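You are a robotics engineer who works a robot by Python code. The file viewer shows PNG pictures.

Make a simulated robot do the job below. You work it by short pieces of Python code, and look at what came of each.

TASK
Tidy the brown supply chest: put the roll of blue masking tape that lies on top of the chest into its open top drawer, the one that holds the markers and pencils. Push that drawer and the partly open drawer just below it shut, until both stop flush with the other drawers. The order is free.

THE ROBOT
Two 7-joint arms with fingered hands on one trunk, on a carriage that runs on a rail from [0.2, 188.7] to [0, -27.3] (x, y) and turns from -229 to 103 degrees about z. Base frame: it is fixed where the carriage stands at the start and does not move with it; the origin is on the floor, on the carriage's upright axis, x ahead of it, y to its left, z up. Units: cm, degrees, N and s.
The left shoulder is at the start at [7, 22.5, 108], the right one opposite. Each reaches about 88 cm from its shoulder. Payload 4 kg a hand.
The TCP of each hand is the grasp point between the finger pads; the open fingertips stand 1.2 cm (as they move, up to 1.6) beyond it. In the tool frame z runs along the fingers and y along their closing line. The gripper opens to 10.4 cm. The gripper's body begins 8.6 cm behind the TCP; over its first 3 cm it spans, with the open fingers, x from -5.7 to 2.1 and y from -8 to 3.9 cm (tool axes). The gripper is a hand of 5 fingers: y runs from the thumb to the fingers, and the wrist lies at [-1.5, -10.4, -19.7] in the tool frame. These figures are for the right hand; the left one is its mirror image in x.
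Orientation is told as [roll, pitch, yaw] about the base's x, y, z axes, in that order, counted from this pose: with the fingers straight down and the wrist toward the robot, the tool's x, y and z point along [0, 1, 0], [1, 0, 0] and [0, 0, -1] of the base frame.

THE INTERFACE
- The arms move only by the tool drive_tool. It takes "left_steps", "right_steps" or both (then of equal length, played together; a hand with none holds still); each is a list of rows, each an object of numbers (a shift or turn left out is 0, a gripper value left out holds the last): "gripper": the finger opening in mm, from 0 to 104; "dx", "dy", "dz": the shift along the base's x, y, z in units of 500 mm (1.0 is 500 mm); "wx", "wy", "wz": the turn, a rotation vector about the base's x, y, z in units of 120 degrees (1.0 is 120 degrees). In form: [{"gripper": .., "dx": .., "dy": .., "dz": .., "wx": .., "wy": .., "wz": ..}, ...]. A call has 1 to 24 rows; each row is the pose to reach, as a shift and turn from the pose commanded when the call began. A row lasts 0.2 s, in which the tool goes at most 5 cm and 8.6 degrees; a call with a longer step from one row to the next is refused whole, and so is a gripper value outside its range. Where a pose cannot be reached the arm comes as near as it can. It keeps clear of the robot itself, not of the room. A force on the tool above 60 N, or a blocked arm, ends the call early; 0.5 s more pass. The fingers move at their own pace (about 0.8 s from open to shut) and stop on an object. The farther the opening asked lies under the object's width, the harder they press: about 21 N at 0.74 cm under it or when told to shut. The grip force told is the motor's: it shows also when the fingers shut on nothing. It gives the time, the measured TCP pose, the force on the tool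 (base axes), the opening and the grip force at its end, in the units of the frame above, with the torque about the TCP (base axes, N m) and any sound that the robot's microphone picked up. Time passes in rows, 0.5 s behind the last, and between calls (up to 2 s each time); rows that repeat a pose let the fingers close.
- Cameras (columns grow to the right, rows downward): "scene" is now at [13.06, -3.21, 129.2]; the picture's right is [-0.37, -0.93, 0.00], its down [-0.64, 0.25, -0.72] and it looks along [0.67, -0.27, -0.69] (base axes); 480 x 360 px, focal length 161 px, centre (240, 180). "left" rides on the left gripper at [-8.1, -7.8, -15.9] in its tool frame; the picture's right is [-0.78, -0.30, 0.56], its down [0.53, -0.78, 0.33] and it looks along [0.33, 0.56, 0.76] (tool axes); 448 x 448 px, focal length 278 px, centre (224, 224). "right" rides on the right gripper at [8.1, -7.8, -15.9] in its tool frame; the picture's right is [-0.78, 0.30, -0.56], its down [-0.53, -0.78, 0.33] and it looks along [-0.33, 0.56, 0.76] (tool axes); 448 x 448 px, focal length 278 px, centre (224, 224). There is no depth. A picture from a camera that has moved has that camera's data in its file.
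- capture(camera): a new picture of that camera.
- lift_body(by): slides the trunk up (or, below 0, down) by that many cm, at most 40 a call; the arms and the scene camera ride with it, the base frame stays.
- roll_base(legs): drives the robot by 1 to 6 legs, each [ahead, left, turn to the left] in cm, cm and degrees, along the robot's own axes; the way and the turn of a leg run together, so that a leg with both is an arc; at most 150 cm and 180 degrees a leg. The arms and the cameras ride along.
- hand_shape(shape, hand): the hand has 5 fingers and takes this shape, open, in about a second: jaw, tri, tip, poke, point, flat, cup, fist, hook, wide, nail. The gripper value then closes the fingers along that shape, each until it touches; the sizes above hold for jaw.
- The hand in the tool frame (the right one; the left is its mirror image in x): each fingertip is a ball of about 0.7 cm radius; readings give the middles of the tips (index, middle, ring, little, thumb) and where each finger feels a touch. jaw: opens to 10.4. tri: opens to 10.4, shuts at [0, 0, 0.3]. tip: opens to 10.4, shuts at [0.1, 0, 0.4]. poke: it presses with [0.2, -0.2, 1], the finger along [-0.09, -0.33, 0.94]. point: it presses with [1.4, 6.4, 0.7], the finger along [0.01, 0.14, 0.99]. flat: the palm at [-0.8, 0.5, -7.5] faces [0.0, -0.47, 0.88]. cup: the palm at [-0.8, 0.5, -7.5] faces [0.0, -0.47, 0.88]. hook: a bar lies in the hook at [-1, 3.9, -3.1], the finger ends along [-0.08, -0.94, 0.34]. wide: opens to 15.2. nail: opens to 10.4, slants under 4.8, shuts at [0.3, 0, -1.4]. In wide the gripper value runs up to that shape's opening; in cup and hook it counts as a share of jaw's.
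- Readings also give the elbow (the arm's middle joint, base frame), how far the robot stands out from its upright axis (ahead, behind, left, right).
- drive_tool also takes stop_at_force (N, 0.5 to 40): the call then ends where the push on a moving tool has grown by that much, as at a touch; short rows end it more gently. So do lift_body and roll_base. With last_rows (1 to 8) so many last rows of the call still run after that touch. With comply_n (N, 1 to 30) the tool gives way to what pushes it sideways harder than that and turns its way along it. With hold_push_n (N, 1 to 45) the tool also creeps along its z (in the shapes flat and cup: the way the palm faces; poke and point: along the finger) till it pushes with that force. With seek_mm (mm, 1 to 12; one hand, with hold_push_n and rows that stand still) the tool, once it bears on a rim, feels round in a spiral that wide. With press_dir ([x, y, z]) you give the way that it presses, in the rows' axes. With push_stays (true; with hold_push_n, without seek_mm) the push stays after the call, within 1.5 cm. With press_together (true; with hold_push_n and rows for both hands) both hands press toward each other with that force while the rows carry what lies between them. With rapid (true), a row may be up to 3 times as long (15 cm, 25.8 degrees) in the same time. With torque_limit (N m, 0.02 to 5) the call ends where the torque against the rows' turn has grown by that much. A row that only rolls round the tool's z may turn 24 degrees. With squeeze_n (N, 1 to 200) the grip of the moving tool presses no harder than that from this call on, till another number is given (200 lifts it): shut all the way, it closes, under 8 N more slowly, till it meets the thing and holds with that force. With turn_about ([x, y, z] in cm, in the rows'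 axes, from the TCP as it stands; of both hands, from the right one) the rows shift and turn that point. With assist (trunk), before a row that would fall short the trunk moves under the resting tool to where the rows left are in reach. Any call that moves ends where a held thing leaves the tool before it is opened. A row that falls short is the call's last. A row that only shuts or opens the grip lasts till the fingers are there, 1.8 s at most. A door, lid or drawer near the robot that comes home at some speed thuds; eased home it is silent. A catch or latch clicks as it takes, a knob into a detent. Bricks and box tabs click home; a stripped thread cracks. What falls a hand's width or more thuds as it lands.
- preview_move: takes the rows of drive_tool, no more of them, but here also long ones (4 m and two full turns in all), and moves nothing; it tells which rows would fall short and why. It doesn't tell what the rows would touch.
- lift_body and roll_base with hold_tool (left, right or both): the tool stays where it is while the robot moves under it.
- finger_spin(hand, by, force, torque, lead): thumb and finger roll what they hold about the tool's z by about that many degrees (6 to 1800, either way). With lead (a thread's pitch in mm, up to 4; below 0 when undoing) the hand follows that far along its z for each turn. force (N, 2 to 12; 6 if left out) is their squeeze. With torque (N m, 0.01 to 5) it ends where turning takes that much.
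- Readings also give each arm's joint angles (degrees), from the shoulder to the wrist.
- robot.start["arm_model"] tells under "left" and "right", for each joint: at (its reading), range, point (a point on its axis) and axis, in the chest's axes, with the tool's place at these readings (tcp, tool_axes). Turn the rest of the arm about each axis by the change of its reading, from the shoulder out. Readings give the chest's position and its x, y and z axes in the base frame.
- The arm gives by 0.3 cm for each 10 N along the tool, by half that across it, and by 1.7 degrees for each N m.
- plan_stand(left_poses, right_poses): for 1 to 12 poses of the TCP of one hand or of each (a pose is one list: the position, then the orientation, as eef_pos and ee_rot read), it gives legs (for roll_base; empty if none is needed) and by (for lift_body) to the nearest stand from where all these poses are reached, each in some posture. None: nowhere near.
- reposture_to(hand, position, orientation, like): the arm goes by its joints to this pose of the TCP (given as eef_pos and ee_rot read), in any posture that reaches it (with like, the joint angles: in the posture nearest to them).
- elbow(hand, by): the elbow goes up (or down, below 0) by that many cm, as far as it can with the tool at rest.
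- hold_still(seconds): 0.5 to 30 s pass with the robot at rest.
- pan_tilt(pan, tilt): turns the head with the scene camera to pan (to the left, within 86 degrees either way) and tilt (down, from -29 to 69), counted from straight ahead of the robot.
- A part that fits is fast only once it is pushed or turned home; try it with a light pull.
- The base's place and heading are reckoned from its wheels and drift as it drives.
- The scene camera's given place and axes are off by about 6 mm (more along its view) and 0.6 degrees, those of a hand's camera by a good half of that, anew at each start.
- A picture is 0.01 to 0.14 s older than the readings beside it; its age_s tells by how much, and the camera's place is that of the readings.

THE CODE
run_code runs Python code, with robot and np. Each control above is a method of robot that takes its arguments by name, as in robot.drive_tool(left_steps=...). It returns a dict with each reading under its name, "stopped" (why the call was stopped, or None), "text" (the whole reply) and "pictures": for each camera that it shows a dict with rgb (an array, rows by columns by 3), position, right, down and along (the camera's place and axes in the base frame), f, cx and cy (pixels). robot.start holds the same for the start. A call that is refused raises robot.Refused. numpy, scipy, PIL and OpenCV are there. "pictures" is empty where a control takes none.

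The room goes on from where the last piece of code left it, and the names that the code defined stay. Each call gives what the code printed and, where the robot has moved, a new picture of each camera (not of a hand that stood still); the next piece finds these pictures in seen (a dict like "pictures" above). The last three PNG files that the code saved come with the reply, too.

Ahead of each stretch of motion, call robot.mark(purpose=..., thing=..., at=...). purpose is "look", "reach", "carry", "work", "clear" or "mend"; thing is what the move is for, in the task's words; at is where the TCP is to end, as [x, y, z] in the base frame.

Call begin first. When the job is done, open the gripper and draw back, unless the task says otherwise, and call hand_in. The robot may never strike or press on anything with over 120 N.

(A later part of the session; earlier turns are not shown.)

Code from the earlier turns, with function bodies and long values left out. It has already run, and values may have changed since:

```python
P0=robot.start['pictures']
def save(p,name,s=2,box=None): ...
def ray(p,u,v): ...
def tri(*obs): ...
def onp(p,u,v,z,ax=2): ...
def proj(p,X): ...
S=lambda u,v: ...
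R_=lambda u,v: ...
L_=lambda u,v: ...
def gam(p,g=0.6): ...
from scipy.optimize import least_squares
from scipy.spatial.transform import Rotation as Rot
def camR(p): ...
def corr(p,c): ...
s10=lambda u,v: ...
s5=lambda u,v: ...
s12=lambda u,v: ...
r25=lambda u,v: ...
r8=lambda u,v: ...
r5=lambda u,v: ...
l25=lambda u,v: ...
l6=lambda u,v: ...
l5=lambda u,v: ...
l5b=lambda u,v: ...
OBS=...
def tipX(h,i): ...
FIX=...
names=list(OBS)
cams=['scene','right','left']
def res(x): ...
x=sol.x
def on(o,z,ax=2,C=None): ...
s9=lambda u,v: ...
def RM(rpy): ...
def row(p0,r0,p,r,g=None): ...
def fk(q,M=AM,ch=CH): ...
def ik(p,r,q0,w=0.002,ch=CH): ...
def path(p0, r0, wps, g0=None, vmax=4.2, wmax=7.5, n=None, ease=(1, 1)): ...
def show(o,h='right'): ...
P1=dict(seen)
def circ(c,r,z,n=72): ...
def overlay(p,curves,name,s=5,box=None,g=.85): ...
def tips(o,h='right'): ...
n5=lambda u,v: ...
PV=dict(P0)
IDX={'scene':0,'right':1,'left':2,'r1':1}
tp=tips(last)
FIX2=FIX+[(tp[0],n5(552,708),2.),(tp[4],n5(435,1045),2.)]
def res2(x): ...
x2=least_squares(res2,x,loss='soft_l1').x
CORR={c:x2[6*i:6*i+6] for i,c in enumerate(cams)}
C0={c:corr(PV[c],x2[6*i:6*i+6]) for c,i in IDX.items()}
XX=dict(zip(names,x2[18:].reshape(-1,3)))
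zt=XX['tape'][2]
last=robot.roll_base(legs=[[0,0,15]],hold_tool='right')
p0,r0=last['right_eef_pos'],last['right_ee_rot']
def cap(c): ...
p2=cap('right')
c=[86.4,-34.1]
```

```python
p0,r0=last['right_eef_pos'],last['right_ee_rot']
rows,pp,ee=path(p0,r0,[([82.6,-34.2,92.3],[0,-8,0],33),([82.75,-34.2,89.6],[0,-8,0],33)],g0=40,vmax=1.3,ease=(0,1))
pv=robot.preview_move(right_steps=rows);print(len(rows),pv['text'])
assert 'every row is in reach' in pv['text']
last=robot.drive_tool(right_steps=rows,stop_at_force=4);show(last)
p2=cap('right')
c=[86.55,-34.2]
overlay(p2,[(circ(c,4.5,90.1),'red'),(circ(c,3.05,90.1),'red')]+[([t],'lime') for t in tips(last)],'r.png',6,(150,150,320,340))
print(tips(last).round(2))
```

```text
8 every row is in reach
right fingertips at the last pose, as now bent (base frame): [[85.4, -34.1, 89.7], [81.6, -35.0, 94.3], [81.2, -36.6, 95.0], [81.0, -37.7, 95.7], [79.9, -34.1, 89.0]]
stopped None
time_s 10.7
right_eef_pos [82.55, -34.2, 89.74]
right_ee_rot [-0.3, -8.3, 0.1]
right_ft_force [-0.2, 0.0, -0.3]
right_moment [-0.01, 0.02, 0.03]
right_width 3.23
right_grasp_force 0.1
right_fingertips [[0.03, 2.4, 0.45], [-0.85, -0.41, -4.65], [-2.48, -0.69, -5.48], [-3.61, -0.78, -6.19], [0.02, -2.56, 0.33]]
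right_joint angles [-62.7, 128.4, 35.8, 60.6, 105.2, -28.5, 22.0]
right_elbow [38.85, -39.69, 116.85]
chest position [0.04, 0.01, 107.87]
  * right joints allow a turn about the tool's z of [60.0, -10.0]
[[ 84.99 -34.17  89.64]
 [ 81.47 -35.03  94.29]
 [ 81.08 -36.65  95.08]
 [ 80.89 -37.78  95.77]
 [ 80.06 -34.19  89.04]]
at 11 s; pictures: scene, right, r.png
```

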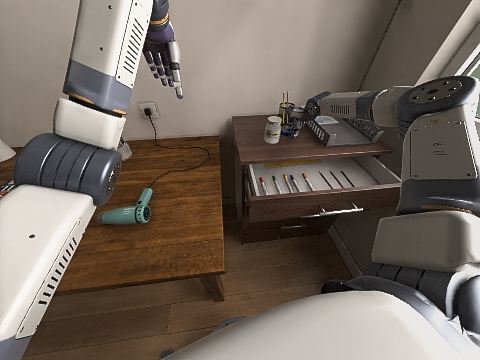

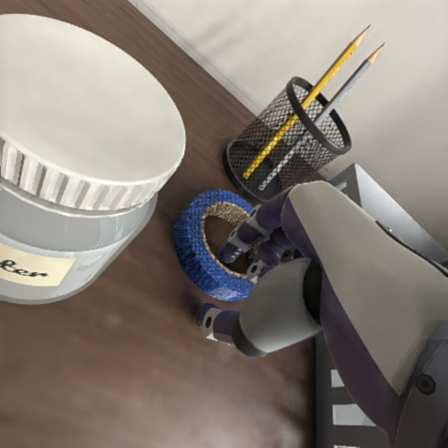

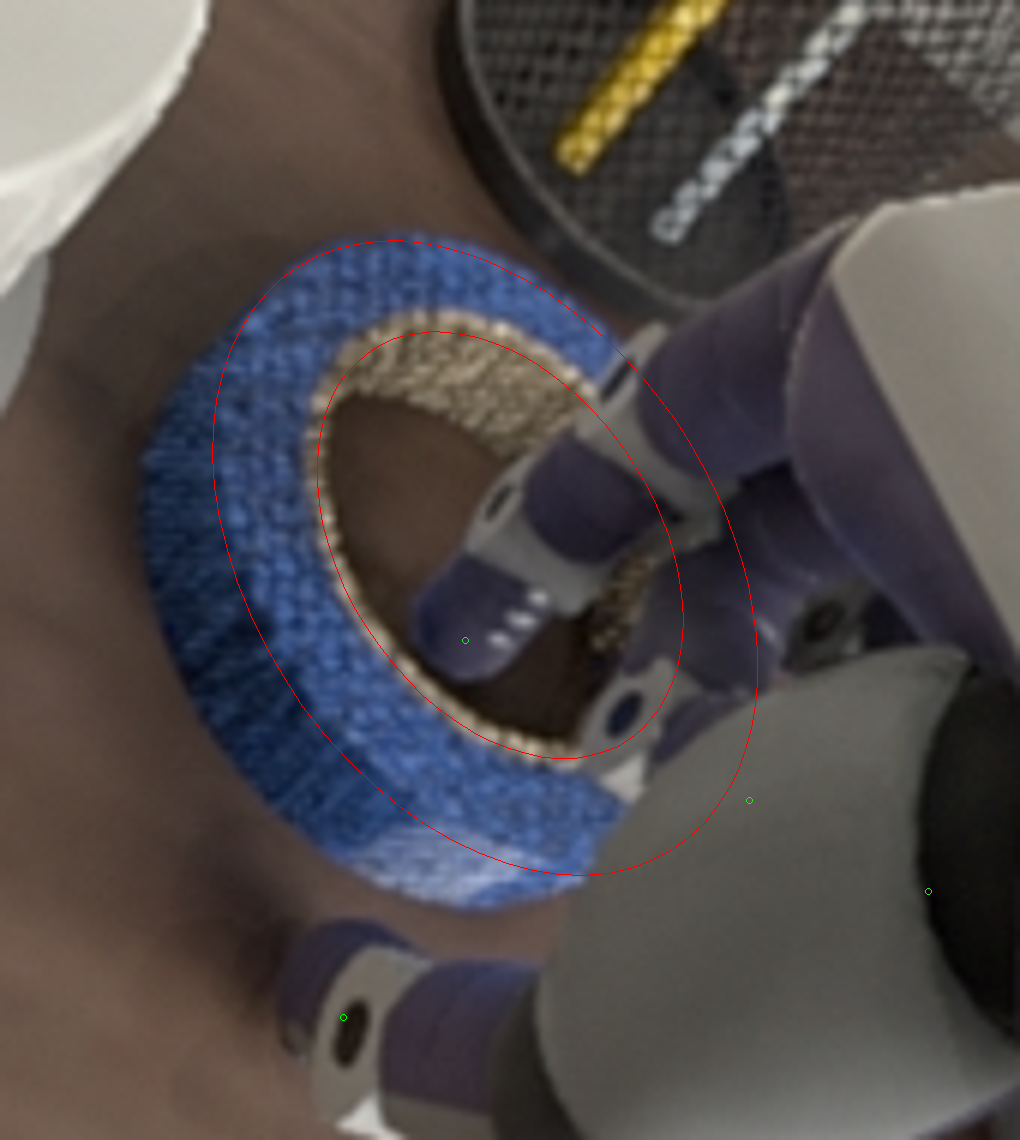

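```python
rows=[dict(dx=0.15/50,dz=-0.15/50,gripper=22),dict(dx=0.15/50,dz=-0.15/50,gripper=0)]+[dict(dx=0.15/50,dz=-0.15/50,gripper=0)]
last=robot.drive_tool(right_steps=rows,squeeze_n=12);show(last)
p0,r0=last['right_eef_pos'],last['right_ee_rot']
def tcp_for(cx,cy,yaw,z): 
    a=np.radians(yaw);return [cx-3.8*np.cos(a),cy-3.8*np.sin(a),z]
for yaw in (-50,-60,-70,-80):
    g=tcp_for(58.5,-64.2,yaw,76.8)
    wps=[([81.5,-34.4,94],[0,-8,0],None),([73,-37,98.5],[0,-8,yaw*.15],None),([62,-48,98],[0,-8,yaw*.6],None),([g[0],g[1],91],[0,-8,yaw],None)]
    rows,pp,ee=path(p0,r0,wps)
    pv=robot.preview_move(right_steps=rows+[row(p0,r0,g[:2]+[84],[0,-8,yaw]),row(p0,r0,g,[0,-8,yaw])]);print(yaw,len(rows),np.round(g,1),pv['text'].split('\n')[0])
```

```text
stopped None
time_s 12.6
right_eef_pos [82.82, -34.12, 89.49]
right_ee_rot [-0.1, -8.2, 0.1]
right_ft_force [0.1, -0.2, 0.5]
right_moment [0.02, 0.04, 0.02]
right_width 0.66
right_grasp_force 12.4
right_fingertips [[0.12, 0.86, 0.43], [-0.88, -0.38, -5.38], [-2.46, -0.65, -6.21], [-3.58, -0.82, -6.73], [-0.11, -1.4, 0.35]]
right_joint angles [-63.2, 128.6, 36.0, 60.2, 105.3, -28.4, 21.9]
right_elbow [39.16, -39.88, 116.29]
chest position [0.07, -0.0, 107.87]
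  * left_mean force [-0.35, 0.1, 0.14]
  * right_mean force [-0.22, 0.27, 0.19]
  * right_touch [[0.09, 0.39, 0.37], None, None, None, [-0.07, -0.81, 0.29]]
  * right joints allow a turn about the tool's z of [60.0, 0.0]
-50 14 [ 56.1 -61.3  76.8] every row is in reach
-60 14 [ 56.6 -60.9  76.8] every row is in reach
-70 15 [ 57.2 -60.6  76.8] every row is in reach
-80 16 [ 57.8 -60.5  76.8] every row is in reach
at 13 s; pictures: scene, right
```

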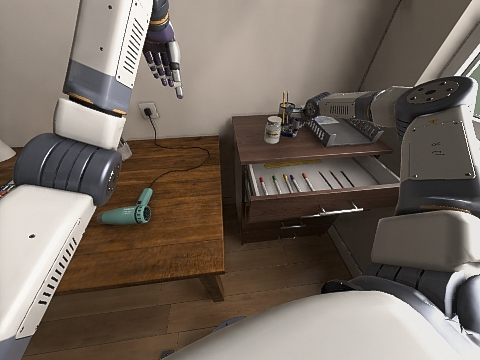

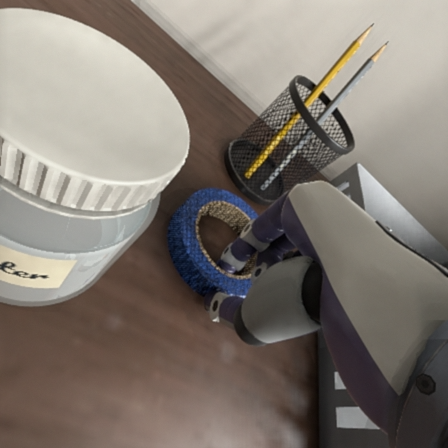

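```python
import cv2
p3=cap('right')
c=[86.45,-34.1]
overlay(p3,[(circ(c,4.5,90.1),'red'),(circ(c,3.05,90.1),'red')]+[([t],'lime') for t in tips(last)],'r.png',6,(150,150,320,340))
print(tips(last).round(2))
```

```text
[[ 83.73 -34.    89.19]
 [ 81.68 -34.99  94.76]
 [ 81.29 -36.57  95.55]
 [ 81.05 -37.69  96.04]
 [ 81.48 -34.23  88.94]]
at 13 s; pictures: r.png
```

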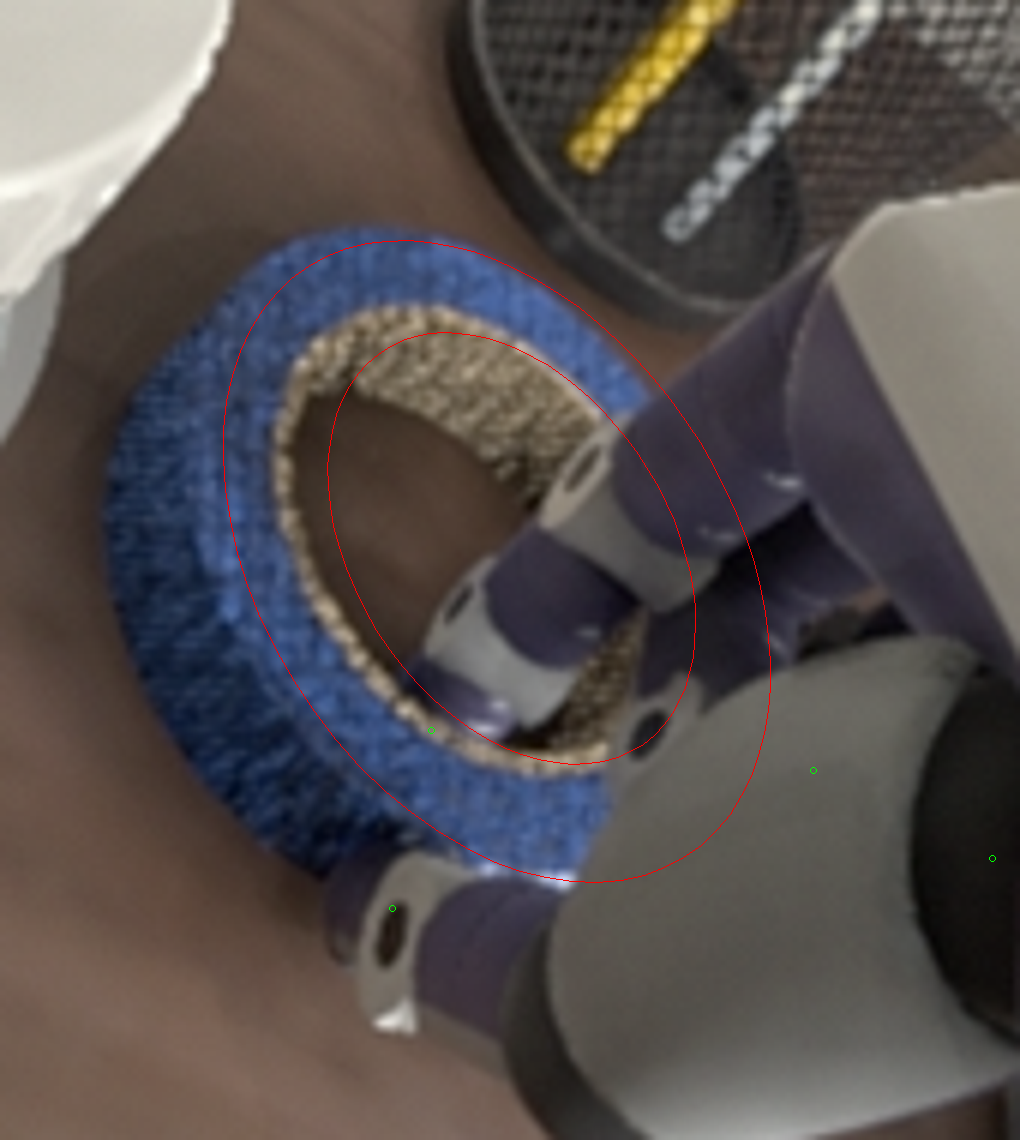

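```python
p0,r0=last['right_eef_pos'],last['right_ee_rot']
yaw=-70
wps=[([82.2,-34.4,93],[0,-8,0],None),([74,-37,98.3],[0,-8,-9],None),([62.5,-48,98],[0,-8,-42],None),([57.0,-60.8,89.5],[0,-8,yaw],None)]
rows,pp,ee=path(p0,r0,wps,vmax=3.4,wmax=6.5)
pv=robot.preview_move(right_steps=rows+[row(p0,r0,[57,-61,83],[0,-8,yaw]),row(p0,r0,[57,-61,76.3],[0,-8,yaw])]);print(len(rows),pv['text'])
assert 'every row is in reach' in pv['text']
robot.mark(purpose='carry',thing='roll of blue masking tape',at=[57,-61,76.7])
last=robot.drive_tool(right_steps=rows);show(last)
```

```text
17 every row is in reach
right fingertips at the last pose, as now bent (base frame): [[57.4, -61.9, 76.1], [55.7, -60.3, 81.6], [54.1, -60.4, 82.4], [53.0, -60.6, 82.9], [56.4, -59.8, 75.9]]
stopped None
time_s 16.5
right_eef_pos [56.98, -60.85, 89.64]
right_ee_rot [0.0, -7.8, -70.2]
right_ft_force [0.3, 0.3, -1.0]
right_moment [0.02, -0.01, 0.0]
right_width 0.68
right_grasp_force 12.4
right_fingertips [[0.12, 0.86, 0.43], [-0.89, -0.25, -5.93], [-2.51, -0.37, -6.57], [-3.75, -0.54, -7.17], [0.17, -1.48, 0.28]]
right_joint angles [11.1, 108.4, -30.9, 93.1, 60.0, -68.4, 96.1]
right_elbow [20.95, -51.41, 117.64]
chest position [0.09, 0.03, 107.81]
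  * right_touch [[0.01, 0.48, 0.36], None, None, None, [0.02, -0.83, 0.41]]
  * right joints allow a turn about the tool's z of [100.0, -50.0]
at 16 s; pictures: scene, right
```

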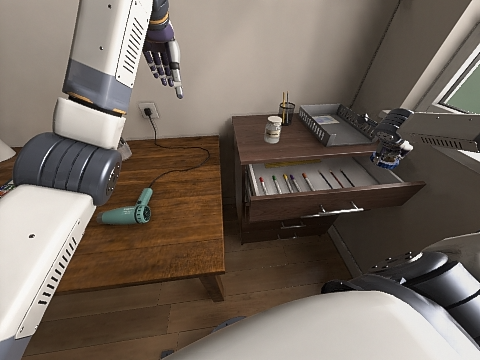

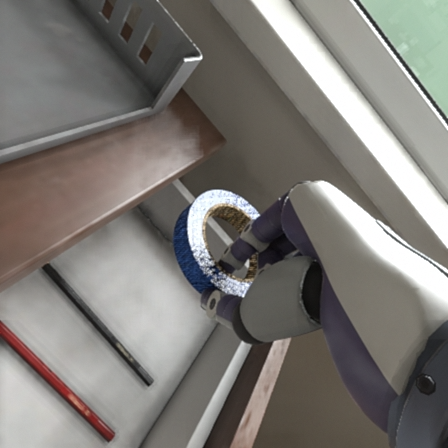

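```python
p4=corr(seen['right'],CORR['right']);s4=corr(seen['scene'],CORR['scene'])
ln=lambda a,b:np.linspace(a,b,20)
cv=[(ln([49.8,-70.4,75.2],[75,-70.4,75.2]),'red'),(ln([49.8,-70.4,82.5],[65,-70.4,82.5]),'red'),(ln([49.8,-70.4,75.2],[49.8,-40,75.2]),'red'),(ln([49.8,-70.4,82.5],[49.8,-40,82.5]),'red'),
(ln([48.3,-74.5,85.3],[48.3,-40,85.3]),'yellow'),(ln([64.43,-75.03,88.06],[65.41,-6.57,88.02]),'yellow'),(ln([68.9,-57.9,75.7],[52,-57.2,75.7]),'cyan'),
(circ([58.6,-64.2],4.5,75.2),'blue')]
overlay(p4,cv,'r.png',2.5)
cc=np.array(last['right_eef_pos'])+[1.68,-3.17,0]
overlay(p4,[(circ(cc,4.5,cc[2]+.6),'red'),(circ(cc,3.05,cc[2]+.6),'red')],'r2.png',7,(160,170,300,320))
save(gam(seen['scene'],.7),'s.png',9,(330,110,440,210))
```

```text
at 16 s; pictures: r.png, r2.png, s.png
```

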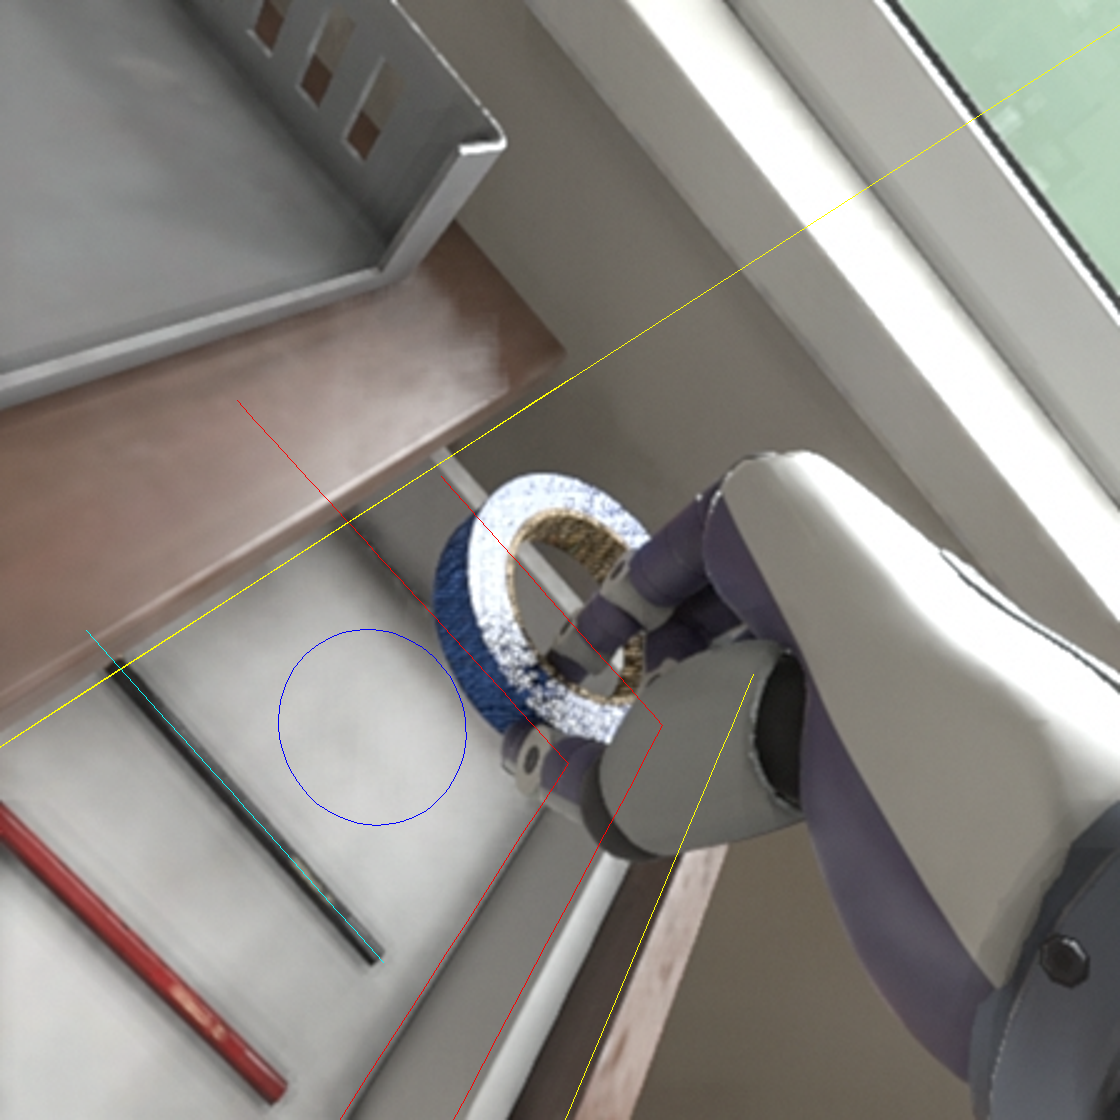

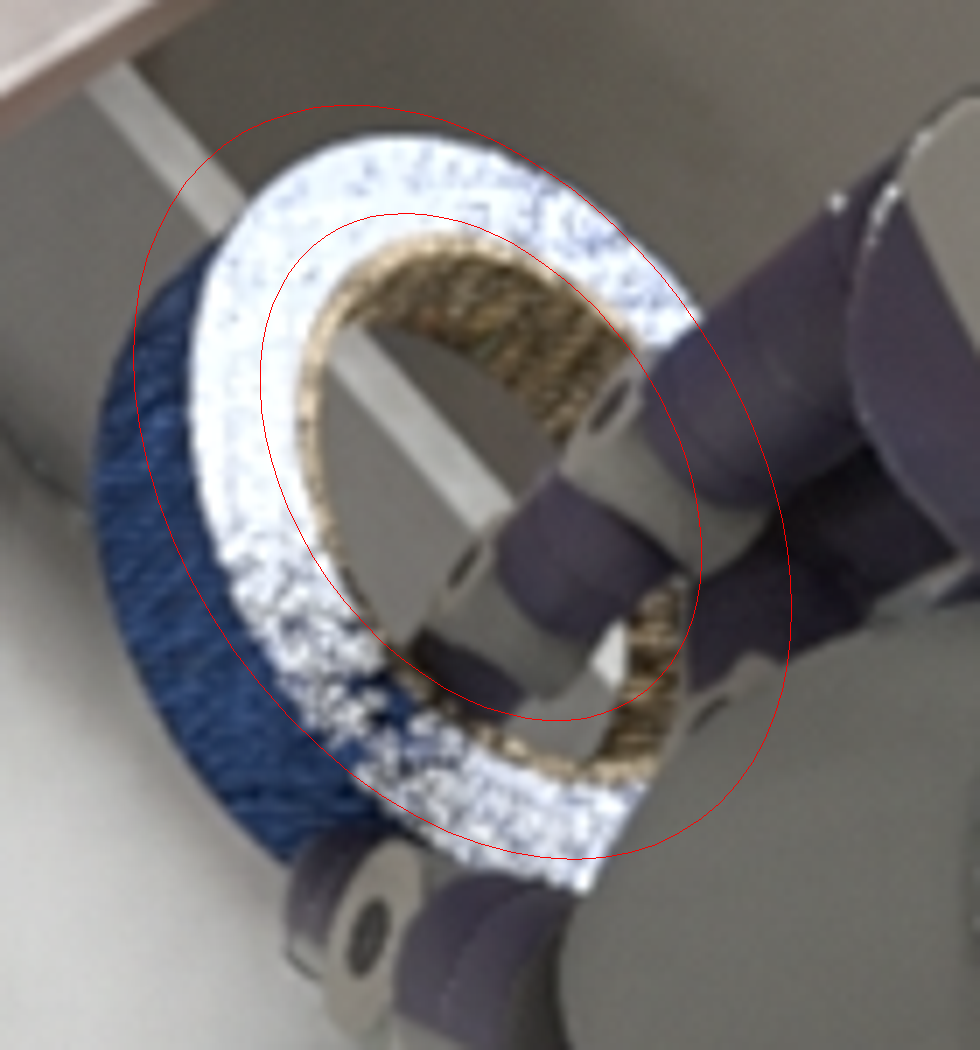

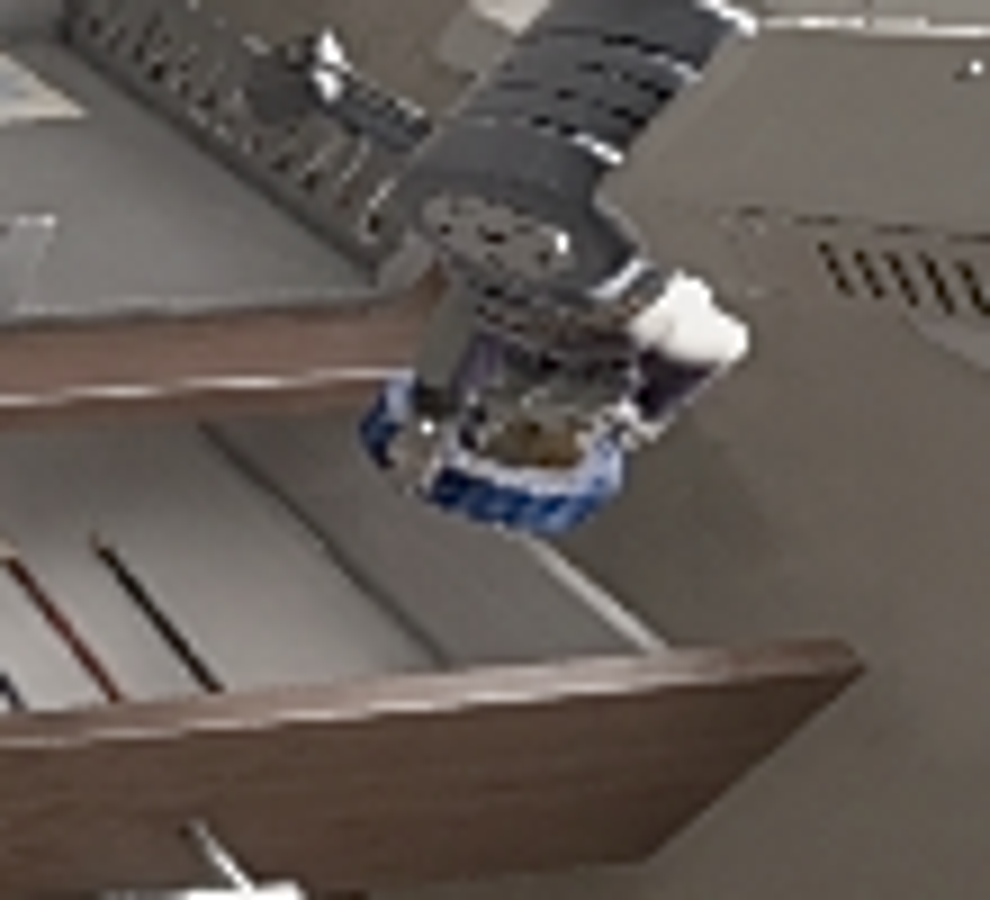

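```python
f7=lambda L:np.array([[160+u/7,170+v/7] for u,v in L])
ot=f7([(400,133),(300,162),(222,240),(190,380),(205,520),(260,660),(345,775),(470,862),(580,890),(550,175),(640,245),(700,312)])
it=f7([(460,255),(370,295),(325,370),(320,480),(345,580),(520,745),(600,765),(560,280),(620,335)])
ob=f7([(150,295),(100,410),(92,500),(115,620),(170,735),(230,812),(285,860)])
ib=f7([(365,325),(450,345),(520,400),(560,440),(625,660),(605,735)])
def rr(x):
    c=x[:3];n=np.array([x[3],x[4],1]);n/=np.linalg.norm(n);r=[]
    for pts,rad,h in [(ot,x[5],0),(it,x[6],0),(ob,x[5],x[7]),(ib,x[6],x[7])]:
        cc=c-n*h
        for u,v in pts:
            o,d=ray(p4,u,v);q=o+d*((cc-o)@n)/(d@n);r.append((np.linalg.norm(q-cc)-rad)/.05)
    r+=[(x[5]-4.5)/.05,(x[6]-3.05)/.1,(x[7]-1.9)/.1]
    return r
s=least_squares(rr,[*cc[:2],cc[2]+.6,0,0,4.5,3.05,1.9]);xr=s.x
print(xr.round(2),np.std(s.fun).round(2),'offset',(xr[:3]-last['right_eef_pos']).round(2),'tilt',np.degrees(np.arctan(np.hypot(xr[3],xr[4]))).round(1))
for nm,uv,z in [('pencil end',(378,958),75.6),('pencil',(115,665),75.6),('wall floor',(345,520),75.2),('wall floor',(420,600),75.2),('front floor',(545,820),75.2),('front floor',(350,1115),75.2),('top corner',(567,352),88.06),('top edge',(5,700),88.06),('front in',(680,852),85.3),('front in',(578,1115),85.3),('wall top',(432,455),83.3)]:
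    print(nm,onp(p4,uv[0]/2.5,uv[1]/2.5,z))
print(tri((p4,567/2.5,352/2.5),(C0['scene'],170+810/5,70+322/5)))
```

```text
[ 5.801e+01 -6.408e+01  9.028e+01 -3.000e-02  1.000e-02  4.490e+00
  3.000e+00  1.920e+00] 0.96 offset [ 1.03 -3.23  0.64] tilt 1.8
pencil end [ 52.2 -57.2  75.6]
pencil [ 67.3 -57.8  75.6]
wall floor [ 67.1 -70.3  75.2]
wall floor [ 61.5 -70.4  75.2]
front floor [ 49.2 -67.   75.2]
front floor [ 49.6 -53.2  75.2]
top corner [ 65.5 -76.   88.1]
top edge [ 65.5 -52.   88.1]
front in [ 48.2 -64.   85.3]
front in [ 48.  -55.1  85.3]
wall top [ 65.9 -70.1  83.3]
(array([ 65.6, -76.2,  87.7]), [0.26, 0.26])
at 16 s; pictures: none, as the robot has not moved
```

```python
p0,r0=last['right_eef_pos'],last['right_ee_rot']
rows,pp,ee=path(p0,r0,[([57.7,-61.2,84],[0,-8,-70],None),([57.8,-61.25,76.1],[0,-8,-70],None)],vmax=2.0,ease=(0,1))
pv=robot.preview_move(right_steps=rows);print(len(rows),pv['text'])
assert 'every row is in reach' in pv['text']
robot.mark(purpose='carry',thing='roll of blue masking tape',at=[57.8,-61.25,76.4])
last=robot.drive_tool(right_steps=rows,stop_at_force=3);show(last)
```

```text
8 every row is in reach
right fingertips at the last pose, as now bent (base frame): [[58.2, -62.1, 75.7], [56.6, -60.6, 81.8], [55.0, -60.9, 82.4], [53.8, -61.1, 83.0], [57.5, -59.9, 75.5]]
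stopped stopped in row 8 (right hand): the force on the tool changed by as much as was asked; the commanded pose now lies on the row's line, as far along as the tool got
time_s 22.6
right_eef_pos [57.8, -61.13, 76.43]
right_ee_rot [-0.1, -7.9, -70.1]
right_ft_force [-1.1, -1.3, 1.0]
right_moment [0.02, 0.02, 0.02]
right_width 0.65
right_grasp_force 12.1
right_fingertips [[0.12, 0.86, 0.43], [-0.89, -0.25, -5.93], [-2.51, -0.37, -6.57], [-3.75, -0.54, -7.17], [0.06, -1.27, 0.26]]
right_joint angles [5.9, 91.8, -31.3, 86.3, 44.0, -65.7, 101.9]
right_elbow [23.02, -52.39, 108.26]
chest position [0.08, 0.03, 107.81]
  * right_touch [[0.08, 0.51, 0.4], None, None, None, [-0.02, -0.76, 0.42]]
  * right joints allow a turn about the tool's z of [100.0, -120.0]
  * stopped in row 8 (right hand) the force on the tool changed by as much as was asked; the commanded pose now lies on the row's line, as far along as the tool got
at 23 s; pictures: scene, right
```

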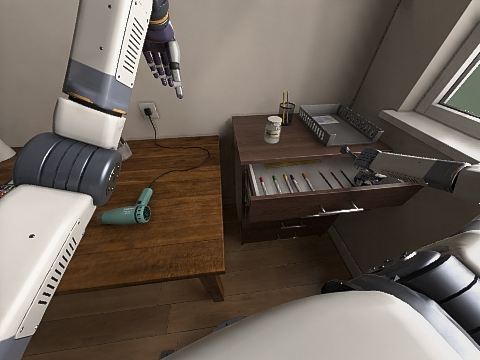

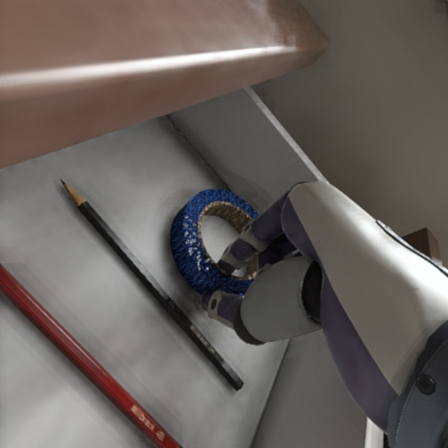

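```python
p0,r0=last['right_eef_pos'],last['right_ee_rot']
for pit,yw in [(-35,0),(-35,-10),(-45,-10),(-30,-15)]:
    wps=[([57.8,-61.2,80.5],[0,-8,-70],None),([56,-60.5,89.5],[0,-10,-66],None),([47,-58.5,92],[0,pit*.55,-42],None),([39.5,-56.5,85],[0,pit,yw-8],None)]
    rows,pp,ee=path(p0,r0,wps,vmax=4,wmax=7.5)
    ex=[row(p0,r0,p,[0,pit,yw]) for p in ([41,-56,76],[55,-56,75],[67,-56,75],[48,-56,72],[49,-56,62],[67,-56,61])]
    pv=robot.preview_move(right_steps=rows+ex);print(pit,yw,len(rows),pv['text'].split('\n')[0])
    q=np.array(last['right_joint angles']);chs=np.array(last['chest position'])
    Rz=Rot.from_euler('z',-15,degrees=True).as_matrix()
    for p,r in list(zip(pp,ee))+[(np.array(p),[0,pit,yw]) for p in ([41,-56,76],[55,-56,75],[67,-56,75],[48,-56,72],[49,-56,62],[67,-56,61])]:
        q,e=ik(Rz@np.array(p),[r[0],r[1],r[2]-15],q)
        if pit==-35 and yw==-10: print(np.round(p),q.round(0),round(e,1),(Rz.T@fk(q)[2][3]).round(0))
```

```text
-35 0 16 every row is in reach
-35 -10 14 right hand would fall short: row 19, 20 (row 19: joint 3, 7 at its end (1 is at the shoulder); short by 4.3 cm and 0.0 degrees; another posture of the arm reaches the last pose; with assist the robot looks for a place from which the rows are in reach)
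[ 58. -61.  77.] [  6.  93. -31.  87.  45. -65. 102.] 0.0 [ 23. -52. 109.]
[ 58. -61.  79.] [  7.  96. -32.  88.  48. -66. 101.] 0.0 [ 23. -52. 111.]
[ 58. -61.  83.] [  9. 101. -33.  91.  52. -66. 100.] 0.0 [ 22. -52. 114.]
[ 57. -61.  88.] [ 12. 108. -36.  95.  56. -64.  99.] 0.0 [ 21. -51. 118.]
[ 56. -60.  90.] [ 15. 113. -40.  99.  57. -62.  99.] 0.0 [ 19. -51. 120.]
[ 54. -60.  91.] [ 19. 119. -47. 106.  54. -55. 101.] 0.0 [ 17. -50. 123.]
[ 51. -59.  92.] [ 25. 126. -57. 113.  46. -47. 104.] 0.0 [ 13. -49. 125.]
[ 48. -59.  92.] [ 33. 131. -67. 120.  34. -40. 107.] 0.0 [  9. -49. 126.]
[ 46. -58.  92.] [ 42. 134. -77. 124.  22. -35. 108.] 0.0 [  5. -49. 125.]
[ 44. -58.  91.] [ 54. 136. -87. 126.   9. -30. 109.] 0.0 [  1. -49. 122.]
[ 42. -57.  89.] [  68.  139. -100.  126.   -5.  -25.  107.] 0.0 [ -3. -49. 117.]
[ 41. -57.  87.] [  81.  144. -109.  125.  -16.  -18.  105.] 0.0 [ -7. -48. 112.]
[ 40. -57.  85.] [  89.  147. -114.  123.  -21.  -12.  103.] 0.0 [ -9. -46. 108.]
[ 40. -56.  85.] [  88.  147. -115.  123.  -36.  -11.  116.] 0.0 [ -9. -46. 108.]
[ 41 -56  76] [  84.  131. -132.  109.  -89.  -28.  169.] 0.0 [ -1. -51. 109.]
[ 55 -56  75] [  86.  109. -130.   97.  -64.  -28.  157.] 0.0 [ 12. -54. 107.]
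[ 67 -56  75] [  86.   89. -130.   78.  -57.  -26.  163.] 0.0 [ 23. -52. 107.]
[ 48 -56  72] [  79.  111. -136.  100.  -74.  -39.  166.] 0.0 [ 10. -54. 109.]
[ 49 -56  62] [-52.  77. -14.  83. -74. -49. 172.] 0.0 [ 16. -53. 102.]
[ 67 -56  61] [  3.  63. -33.  55. -90. -20. 172.] 0.5 [ 23. -48.  92.]
-45 -10 15 right hand would fall short: row 20, 21 (row 20: joint 3, 7 at its end (1 is at the shoulder); short by 8.0 cm and 0.0 degrees; another posture of the arm reaches the last pose; with assist the robot looks for a place from which the rows are in reach)
-30 -15 13 every row is in reach
at 23 s; pictures: scene
```

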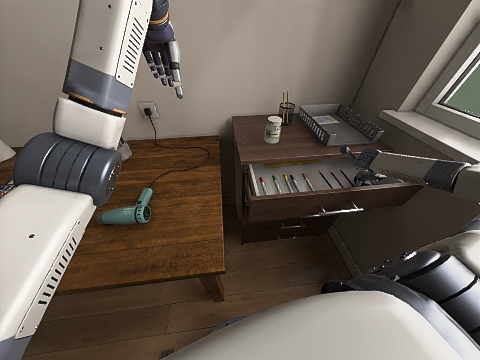

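```python
for pit,yw in [(-20,0),(-20,-10),(-25,0),(-25,-10),(-25,10)]:
    wps=[([57.8,-61.2,80.5],[0,-8,-70],None),([56,-60.5,89.5],[0,-8,-64],None),([47,-58.5,91.5],[0,-10,-38],None),([38.5,-56.5,84],[0,pit*.8,yw-8],None),([38.5,-56,75.5],[0,pit,yw],None)]
    rows,pp,ee=path(p0,r0,wps,vmax=4.2,wmax=7.5)
    PS=([50,-56,74],[65,-56,74],[48,-56,70],[49,-56,61],[65,-56,60])
    ex=[row(p0,r0,p,[0,pit,yw]) for p in PS]
    pv=robot.preview_move(right_steps=rows+ex);print(pit,yw,len(rows),pv['text'].split('\n')[0])
    q=np.array(last['right_joint angles'])
    for i,(p,r) in enumerate(list(zip(pp,ee))+[(np.array(p),[0,pit,yw]) for p in PS]):
        q,e=ik(Rz@np.array(p),[r[0],r[1],r[2]-15],q)
        if i>=len(pp)-1 or i%4==0: print('  ',np.round(p),q.round(0),round(e,1),(Rz.T@fk(q)[2][3]).round(0))
```

```text
-20 0 16 every row is in reach
   [ 58. -61.  77.] [  6.  93. -31.  87.  45. -65. 102.] 0.0 [ 23. -52. 109.]
   [ 55. -60.  90.] [ 17. 115. -42.  99.  61. -57.  94.] 0.0 [ 18. -51. 121.]
   [ 45. -58.  91.] [ 36. 136. -74. 118.  48. -20.  84.] 0.0 [  6. -47. 127.]
   [ 38. -56.  82.] [  65.  137. -107.  114.   26.    6.   64.] 0.0 [ -2. -49. 118.]
   [ 38. -56.  76.] [  81.  134. -122.  107.   22.   11.   56.] 0.0 [ -2. -50. 111.]
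   [ 50 -56  74] [  88.  116. -123.   96.   25.    4.   59.] 0.0 [  8. -54. 107.]
   [ 65 -56  74] [  87.   91. -123.   73.   28.    6.   70.] 0.0 [ 22. -52. 107.]
   [ 48 -56  70] [ 100.  120. -135.   94.   20.    5.   58.] 0.0 [  6. -53. 104.]
   [ 49 -56  61] [  73.   89. -147.   80.   98.   40.    9.] 0.0 [ 22. -52. 106.]
   [ 65 -56  60] [  67.   66. -145.   50.   96.   33.   34.] 0.0 [ 33. -46. 101.]
-20 -10 15 right hand would fall short: row 20 (row 20: joint 3, 7 at its end (1 is at the shoulder); short by 15.0 cm and 1.0 degrees; another posture of the arm reaches the last pose; with assist the robot looks for a place from which the rows are in reach)
   [ 58. -61.  77.] [  6.  93. -31.  87.  45. -65. 102.] 0.0 [ 23. -52. 109.]
   [ 55. -60.  90.] [ 16. 115. -42.  99.  61. -58.  94.] 0.0 [ 19. -51. 121.]
   [ 45. -58.  91.] [ 37. 135. -74. 118.  47. -23.  85.] 0.0 [  6. -48. 127.]
   [ 38. -56.  78.] [  81.  138. -116.  116.   15.   -5.   70.] 0.0 [ -4. -49. 111.]
   [ 38. -56.  76.] [  88.  138. -123.  113.   12.   -3.   67.] 0.0 [ -5. -49. 108.]
   [ 50 -56  74] [  97.  120. -127.  102.   14.  -10.   71.] 0.0 [  6. -53. 105.]
   [ 65 -56  74] [ 104.   93. -138.   79.    5.   -8.   97.] 0.0 [ 22. -53. 107.]
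   [ 48 -56  70] [ 104.  122. -136.   99.   -8.   -8.   88.] 0.0 [  5. -53. 103.]
   [ 49 -56  61] [  76.   91. -147.   86.  -61.  -38.  172.] 0.3 [ 22. -53. 106.]
   [ 65 -56  60] [ 20.  72. -63.  58. -73. -11. 172.] 0.0 [ 26. -49.  97.]
-25 0 17 every row is in reach
   [ 58. -61.  77.] [  6.  93. -31.  87.  45. -65. 102.] 0.0 [ 23. -52. 109.]
   [ 56. -60.  90.] [ 16. 114. -41.  98.  61. -59.  95.] 0.0 [ 19. -51. 121.]
   [ 46. -58.  91.] [ 33. 135. -70. 117.  51. -24.  85.] 0.0 [  8. -48. 127.]
   [ 39. -57.  85.] [  66.  140. -104.  117.   25.    2.   68.] 0.0 [ -4. -48. 118.]
   [ 38. -56.  75.] [  88.  137. -125.  106.   17.   13.   56.] 0.0 [ -4. -49. 108.]
   [ 50 -56  74] [  99.  121. -130.   96.   20.    6.   58.] 0.0 [  5. -53. 104.]
   [ 65 -56  74] [ 102.   92. -141.   74.   69.   11.   29.] 0.0 [ 22. -53. 107.]
   [ 48 -56  70] [  97.  118. -138.   93.   63.   14.   17.] 0.0 [  7. -53. 105.]
   [ 49 -56  61] [  67.   86. -147.   78.  102.   50.    9.] 0.0 [ 24. -52. 105.]
   [ 65 -56  60] [  63.   66. -144.   49.  103.   40.   29.] 0.0 [ 33. -46. 100.]
-25 -10 15 right hand would fall short: row 20 (row 20: joint 1, 2, 3 at its end (1 is at the shoulder); short by 4.6 cm and 0.0 degrees; another posture of the arm reaches the last pose; with assist the robot looks for a place from which the rows are in reach)
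   [ 58. -61.  77.] [  6.  93. -31.  87.  45. -65. 102.] 0.0 [ 23. -52. 109.]
   [ 55. -60.  90.] [ 17. 115. -42.  99.  61. -57.  94.] 0.0 [ 19. -51. 121.]
   [ 45. -58.  91.] [ 39. 136. -75. 119.  45. -23.  85.] 0.0 [  6. -48. 126.]
   [ 38. -56.  78.] [  88.  142. -120.  116.    9.   -4.   69.] 0.0 [ -6. -48. 108.]
   [ 38. -56.  75.] [  95.  143. -126.  112.    6.   -0.   66.] 0.0 [ -7. -48. 104.]
   [ 50 -56  74] [ 107.  125. -132.  102.    8.   -9.   69.] 0.0 [  3. -52. 101.]
   [ 65 -56  74] [ 111.   93. -147.   80.  -32.  -12.  133.] 0.0 [ 21. -53. 106.]
   [ 48 -56  70] [ 106.  124. -140.   99.  -48.   -9.  125.] 0.0 [  4. -52. 101.]
   [ 49 -56  61] [-57.  83. -10.  84. -67. -41. 172.] 0.0 [ 19. -53. 104.]
   [ 65 -56  60] [ -1.  64. -25.  57. -90.  -7. 170.] 0.0 [ 22. -49.  92.]
-25 10 18 every row is in reach
   [ 58. -61.  77.] [  6.  93. -31.  87.  45. -65. 102.] 0.0 [ 23. -52. 109.]
   [ 55. -60.  90.] [ 16. 114. -41.  99.  61. -58.  95.] 0.0 [ 19. -51. 121.]
   [ 46. -58.  91.] [ 34. 135. -71. 117.  50. -22.  85.] 0.0 [  8. -47. 127.]
   [ 39. -57.  87.] [ 54. 139. -98. 115.  31.  10.  67.] 0.0 [ -0. -48. 122.]
   [ 38. -56.  76.] [  77.  131. -123.  101.   25.   27.   50.] 0.0 [ -0. -51. 112.]
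   [ 38. -56.  75.] [  79.  130. -124.   99.   25.   27.   49.] 0.0 [ -0. -51. 111.]
   [ 50 -56  74] [  86.  114. -126.   89.   29.   21.   52.] 0.0 [  9. -54. 108.]
   [ 65 -56  74] [  84.   89. -127.   66.   38.   23.   58.] 0.0 [ 23. -52. 107.]
   [ 48 -56  70] [  92.  113. -137.   86.   38.   25.   40.] 0.0 [  9. -54. 106.]
   [ 49 -56  61] [  61.   84. -144.   71.   89.   54.   19.] 0.0 [ 25. -52. 104.]
   [ 65 -56  60] [  56.   62. -144.   37.   89.   47.   44.] 0.0 [ 33. -45.  97.]
at 23 s; pictures: scene
```

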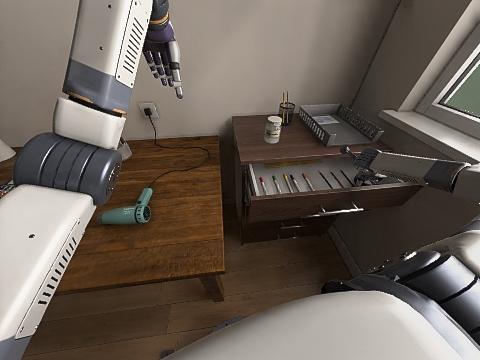

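```python
for pit,yw in [(-28,0),(-28,-10),(-20,-5)]:
    wps=[([57.8,-61.1,80.5],[0,-8,-70],None),([56.3,-59,89.5],[0,-8,-66],None),([46,-50,91.5],[0,-14,-42],None),([37,-42,85],[0,pit*.85,yw-13],None),([35.5,-40,76.5],[0,pit,yw],None)]
    rows,pp,ee=path(p0,r0,wps,vmax=4.2,wmax=7.5)
    PS=([42,-40,74.8],[63,-40,74.8],[46,-40,74],[46,-40,60.5],[63,-40,60.5])
    ex=[row(p0,r0,p,[0,pit,yw]) for p in PS]
    pv=robot.preview_move(right_steps=rows+ex);print(pit,yw,len(rows),pv['text'].split('\n')[0])
    q=np.array(last['right_joint angles'])
    for i,(p,r) in enumerate(list(zip(pp,ee))+[(np.array(p),[0,pit,yw]) for p in PS]):
        q,e=ik(Rz@np.array(p),[r[0],r[1],r[2]-15],q)
        if i>=len(pp)-1 or i%3==0: print('  ',np.round(p),q.round(0),round(e,1),(Rz.T@fk(q)[2][3]).round(0))
```

```text
-28 0 17 right hand would fall short: row 11, 12, 13, 14, 15 (row 11: joint 4 at its end (1 is at the shoulder); short by 1.6 cm and 3.0 degrees; another posture of the arm reaches the last pose; with assist the robot looks for a place from which the rows are in reach)
   [ 58. -61.  77.] [  6.  93. -31.  87.  45. -66. 102.] 0.0 [ 23. -52. 109.]
   [ 57. -60.  88.] [ 12. 107. -34.  95.  57. -66.  98.] 0.0 [ 21. -52. 117.]
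   [ 51. -54.  91.] [ 24. 125. -51. 119.  52. -55. 104.] 0.0 [ 14. -49. 125.]
   [ 43. -47.  91.] [ 42. 137. -74. 142.  22. -43. 109.] 0.0 [  4. -48. 126.]
   [ 37. -42.  85.] [  62.  143. -109.  144.  -30.  -26.  121.] 1.1 [ -4. -47. 119.]
   [ 36. -40.  77.] [  88.  147. -135.  136.  -60.  -14.  121.] 0.0 [ -9. -46. 108.]
   [ 36. -40.  76.] [  89.  147. -137.  135.  -65.  -14.  125.] 0.0 [ -9. -46. 107.]
   [ 42. -40.  75.] [  90.  129. -138.  129.  -51.  -25.  120.] 0.0 [ -0. -51. 107.]
   [ 63. -40.  75.] [  95.   93. -133.  104.  -26.  -28.  121.] 0.0 [ 22. -53. 107.]
   [ 46 -40  74] [  90.  120. -137.  125.  -47.  -29.  121.] 0.0 [  5. -53. 106.]
   [ 46. -40.  60.] [  62.   81. -143.  104.  -57.  -65.  158.] 0.0 [ 26. -51. 104.]
   [ 63. -40.  60.] [  71.   69. -137.   83.  -48.  -46.  162.] 0.0 [ 32. -47. 102.]
-28 -10 16 right hand would fall short: row 10, 11, 12, 13, 14, 15, 16, 17 (row 10: joint 4 at its end (1 is at the shoulder); short by 0.3 cm and 0.0 degrees; another posture of the arm reaches the last pose; with assist the robot looks for a place from which the rows are in reach)
   [ 58. -61.  77.] [  6.  93. -31.  87.  45. -66. 102.] 0.0 [ 23. -52. 109.]
   [ 57. -60.  88.] [ 12. 107. -34.  95.  57. -66.  98.] 0.0 [ 21. -52. 117.]
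   [ 51. -54.  91.] [ 24. 125. -51. 119.  52. -54. 103.] 0.0 [ 14. -49. 125.]
   [ 42. -46.  90.] [ 43. 136. -76. 144.  19. -47. 112.] 0.2 [  4. -48. 125.]
   [ 36. -41.  82.] [  38.  128. -110.  144.  -52.  -55.  148.] 1.7 [  8. -50. 123.]
   [ 35. -40.  76.] [  38.  115. -120.  139.  -60.  -66.  146.] 0.0 [ 12. -53. 117.]
   [ 42. -40.  75.] [  43.  109. -112.  134.  -48.  -61.  140.] 0.0 [ 15. -53. 114.]
   [ 63. -40.  75.] [ 58.  90. -96. 108. -16. -42. 117.] 0.0 [ 23. -52. 107.]
   [ 46 -40  74] [  51.  105. -113.  129.  -41.  -56.  135.] 0.0 [ 15. -54. 112.]
   [ 46. -40.  60.] [  41.   82. -118.  108.  -46.  -69.  151.] 0.0 [ 25. -51. 102.]
   [ 63. -40.  60.] [  53.   72. -112.   87.  -34.  -48.  145.] 0.0 [ 30. -48. 100.]
-20 -5 16 right hand would fall short: row 11, 12, 13, 14, 15 (row 11: joint 4 at its end (1 is at the shoulder); short by 3.2 cm and 5.0 degrees; another posture of the arm reaches the last pose; with assist the robot looks for a place from which the rows are in reach)
   [ 58. -61.  77.] [  6.  93. -31.  87.  45. -66. 102.] 0.0 [ 23. -52. 109.]
   [ 57. -60.  88.] [ 12. 107. -34.  95.  57. -66.  98.] 0.0 [ 21. -52. 117.]
   [ 51. -54.  91.] [ 24. 124. -51. 119.  51. -55. 104.] 0.0 [ 14. -49. 125.]
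   [ 42. -46.  90.] [ 42. 138. -75. 143.  23. -42. 109.] 0.0 [  4. -47. 126.]
   [ 36. -41.  82.] [  56.  137. -109.  144.  -29.  -29.  123.] 1.0 [ -0. -49. 121.]
   [ 35. -40.  76.] [  68.  132. -128.  139.  -47.  -32.  124.] 0.0 [ -0. -51. 115.]
   [ 42. -40.  75.] [  68.  119. -122.  133.  -35.  -36.  120.] 0.0 [  7. -53. 113.]
   [ 63. -40.  75.] [  77.   91. -111.  105.    2.  -31.   99.] 0.0 [ 22. -52. 107.]
   [ 46 -40  74] [  82.  115. -128.  128.  -22.  -34.  107.] 0.0 [  8. -54. 109.]
   [ 46. -40.  60.] [  63.   85. -137.  109.  -46.  -55.  149.] 0.0 [ 24. -52. 105.]
   [ 63. -40.  60.] [  72.   71. -132.   86.  -32.  -37.  147.] 0.0 [ 32. -48. 103.]
at 23 s; pictures: scene
```

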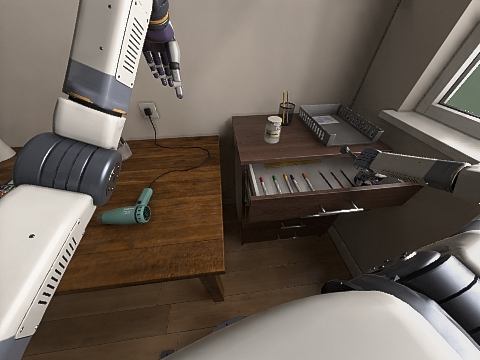

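```python
for pit,yw in [(-28,0),(-28,-8)]:
    wps=[([57.8,-61.1,80.5],[0,-8,-70],None),([56.3,-60,89.5],[0,-8,-66],None),([46.5,-55,91],[0,-12,-44],None),([38,-49,84.5],[0,pit*.75,yw-19],None),([36,-41,75.5],[0,pit,yw],None)]
    rows,pp,ee=path(p0,r0,wps,vmax=4.2,wmax=7.5)
    PS=([42,-40.5,74.8],[63,-40.5,74.8],[46,-40.5,74],[46,-40.5,60.5],[63,-40.5,60.5])
    ex=[row(p0,r0,p,[0,pit,yw]) for p in PS]
    pv=robot.preview_move(right_steps=rows+ex);print(pit,yw,len(rows),pv['text'].split('\n')[0])
    q=np.array(last['right_joint angles'])
    for i,(p,r) in enumerate(list(zip(pp,ee))+[(np.array(p),[0,pit,yw]) for p in PS]):
        q,e=ik(Rz@np.array(p),[r[0],r[1],r[2]-15],q)
        if yw==0: print('  ',np.round(p),np.round(r),q.round(0),round(e,1),(Rz.T@fk(q)[2][3]).round(0))
```

```text
-28 0 17 every row is in reach
   [ 58. -61.  77.] [ -0.  -8. -70.] [  6.  93. -31.  87.  45. -66. 102.] 0.0 [ 23. -52. 109.]
   [ 58. -61.  79.] [ -0.  -8. -70.] [  7.  96. -32.  88.  48. -66. 101.] 0.0 [ 23. -52. 111.]
   [ 58. -61.  83.] [  0.  -8. -70.] [  9. 101. -32.  91.  52. -66. 100.] 0.0 [ 22. -52. 114.]
   [ 57. -60.  88.] [  0.  -8. -68.] [ 12. 108. -34.  94.  58. -65.  97.] 0.0 [ 21. -52. 117.]
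   [ 56. -60.  90.] [  0.  -8. -65.] [ 15. 112. -38.  98.  60. -63.  96.] 0.0 [ 20. -51. 120.]
   [ 54. -59.  90.] [  0.  -9. -60.] [ 19. 118. -46. 105.  59. -56.  98.] 0.0 [ 17. -50. 123.]
   [ 50. -57.  91.] [  0. -10. -53.] [ 25. 126. -55. 115.  53. -48. 100.] 0.0 [ 13. -49. 125.]
   [ 47. -55.  91.] [  0. -12. -45.] [ 32. 131. -64. 123.  45. -42. 101.] 0.0 [ 10. -48. 127.]
   [ 44. -54.  91.] [  0. -13. -39.] [ 38. 135. -72. 129.  35. -37. 102.] 0.0 [  6. -48. 126.]
   [ 42. -52.  89.] [  0. -16. -32.] [ 47. 137. -82. 133.  22. -34. 103.] 0.0 [  2. -48. 124.]
   [ 40. -51.  87.] [  0. -18. -26.] [ 58. 140. -94. 136.   9. -30. 102.] 0.0 [ -1. -48. 121.]
   [ 38. -49.  85.] [  0. -21. -20.] [  67.  142. -105.  137.   -2.  -25.   99.] 0.0 [ -5. -48. 117.]
   [ 37. -47.  83.] [  0. -23. -14.] [  76.  145. -115.  137.  -11.  -20.   96.] 0.0 [ -7. -47. 114.]
   [ 37. -45.  80.] [  0. -25.  -8.] [  84.  147. -124.  136.  -24.  -15.   97.] 0.0 [ -9. -46. 110.]
   [ 36. -43.  78.] [  0. -27.  -4.] [  88.  147. -131.  134.  -48.  -13.  113.] 0.0 [ -9. -46. 108.]
   [ 36. -41.  76.] [  0. -28.  -1.] [  91.  147. -136.  132.  -62.  -12.  122.] 0.0 [ -9. -46. 106.]
   [ 36. -41.  76.] [  0. -28.   0.] [  92.  147. -137.  132.  -67.  -12.  126.] 0.0 [ -9. -46. 106.]
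   [ 42. -40.  75.] [  0 -28   0] [  90.  130. -137.  129.  -52.  -24.  120.] 0.0 [ -0. -51. 107.]
   [ 63. -40.  75.] [  0 -28   0] [  95.   93. -133.  104.  -27.  -28.  122.] 0.0 [ 21. -53. 107.]
   [ 46. -40.  74.] [  0 -28   0] [  91.  121. -137.  125.  -47.  -28.  121.] 0.0 [  5. -53. 106.]
   [ 46. -40.  60.] [  0 -28   0] [  62.   82. -144.  104.  -58.  -65.  158.] 0.0 [ 26. -51. 104.]
   [ 63. -40.  60.] [  0 -28   0] [  71.   69. -138.   83.  -48.  -46.  163.] 0.0 [ 32. -47. 102.]
-28 -8 16 every row is in reach
at 23 s; pictures: scene
```

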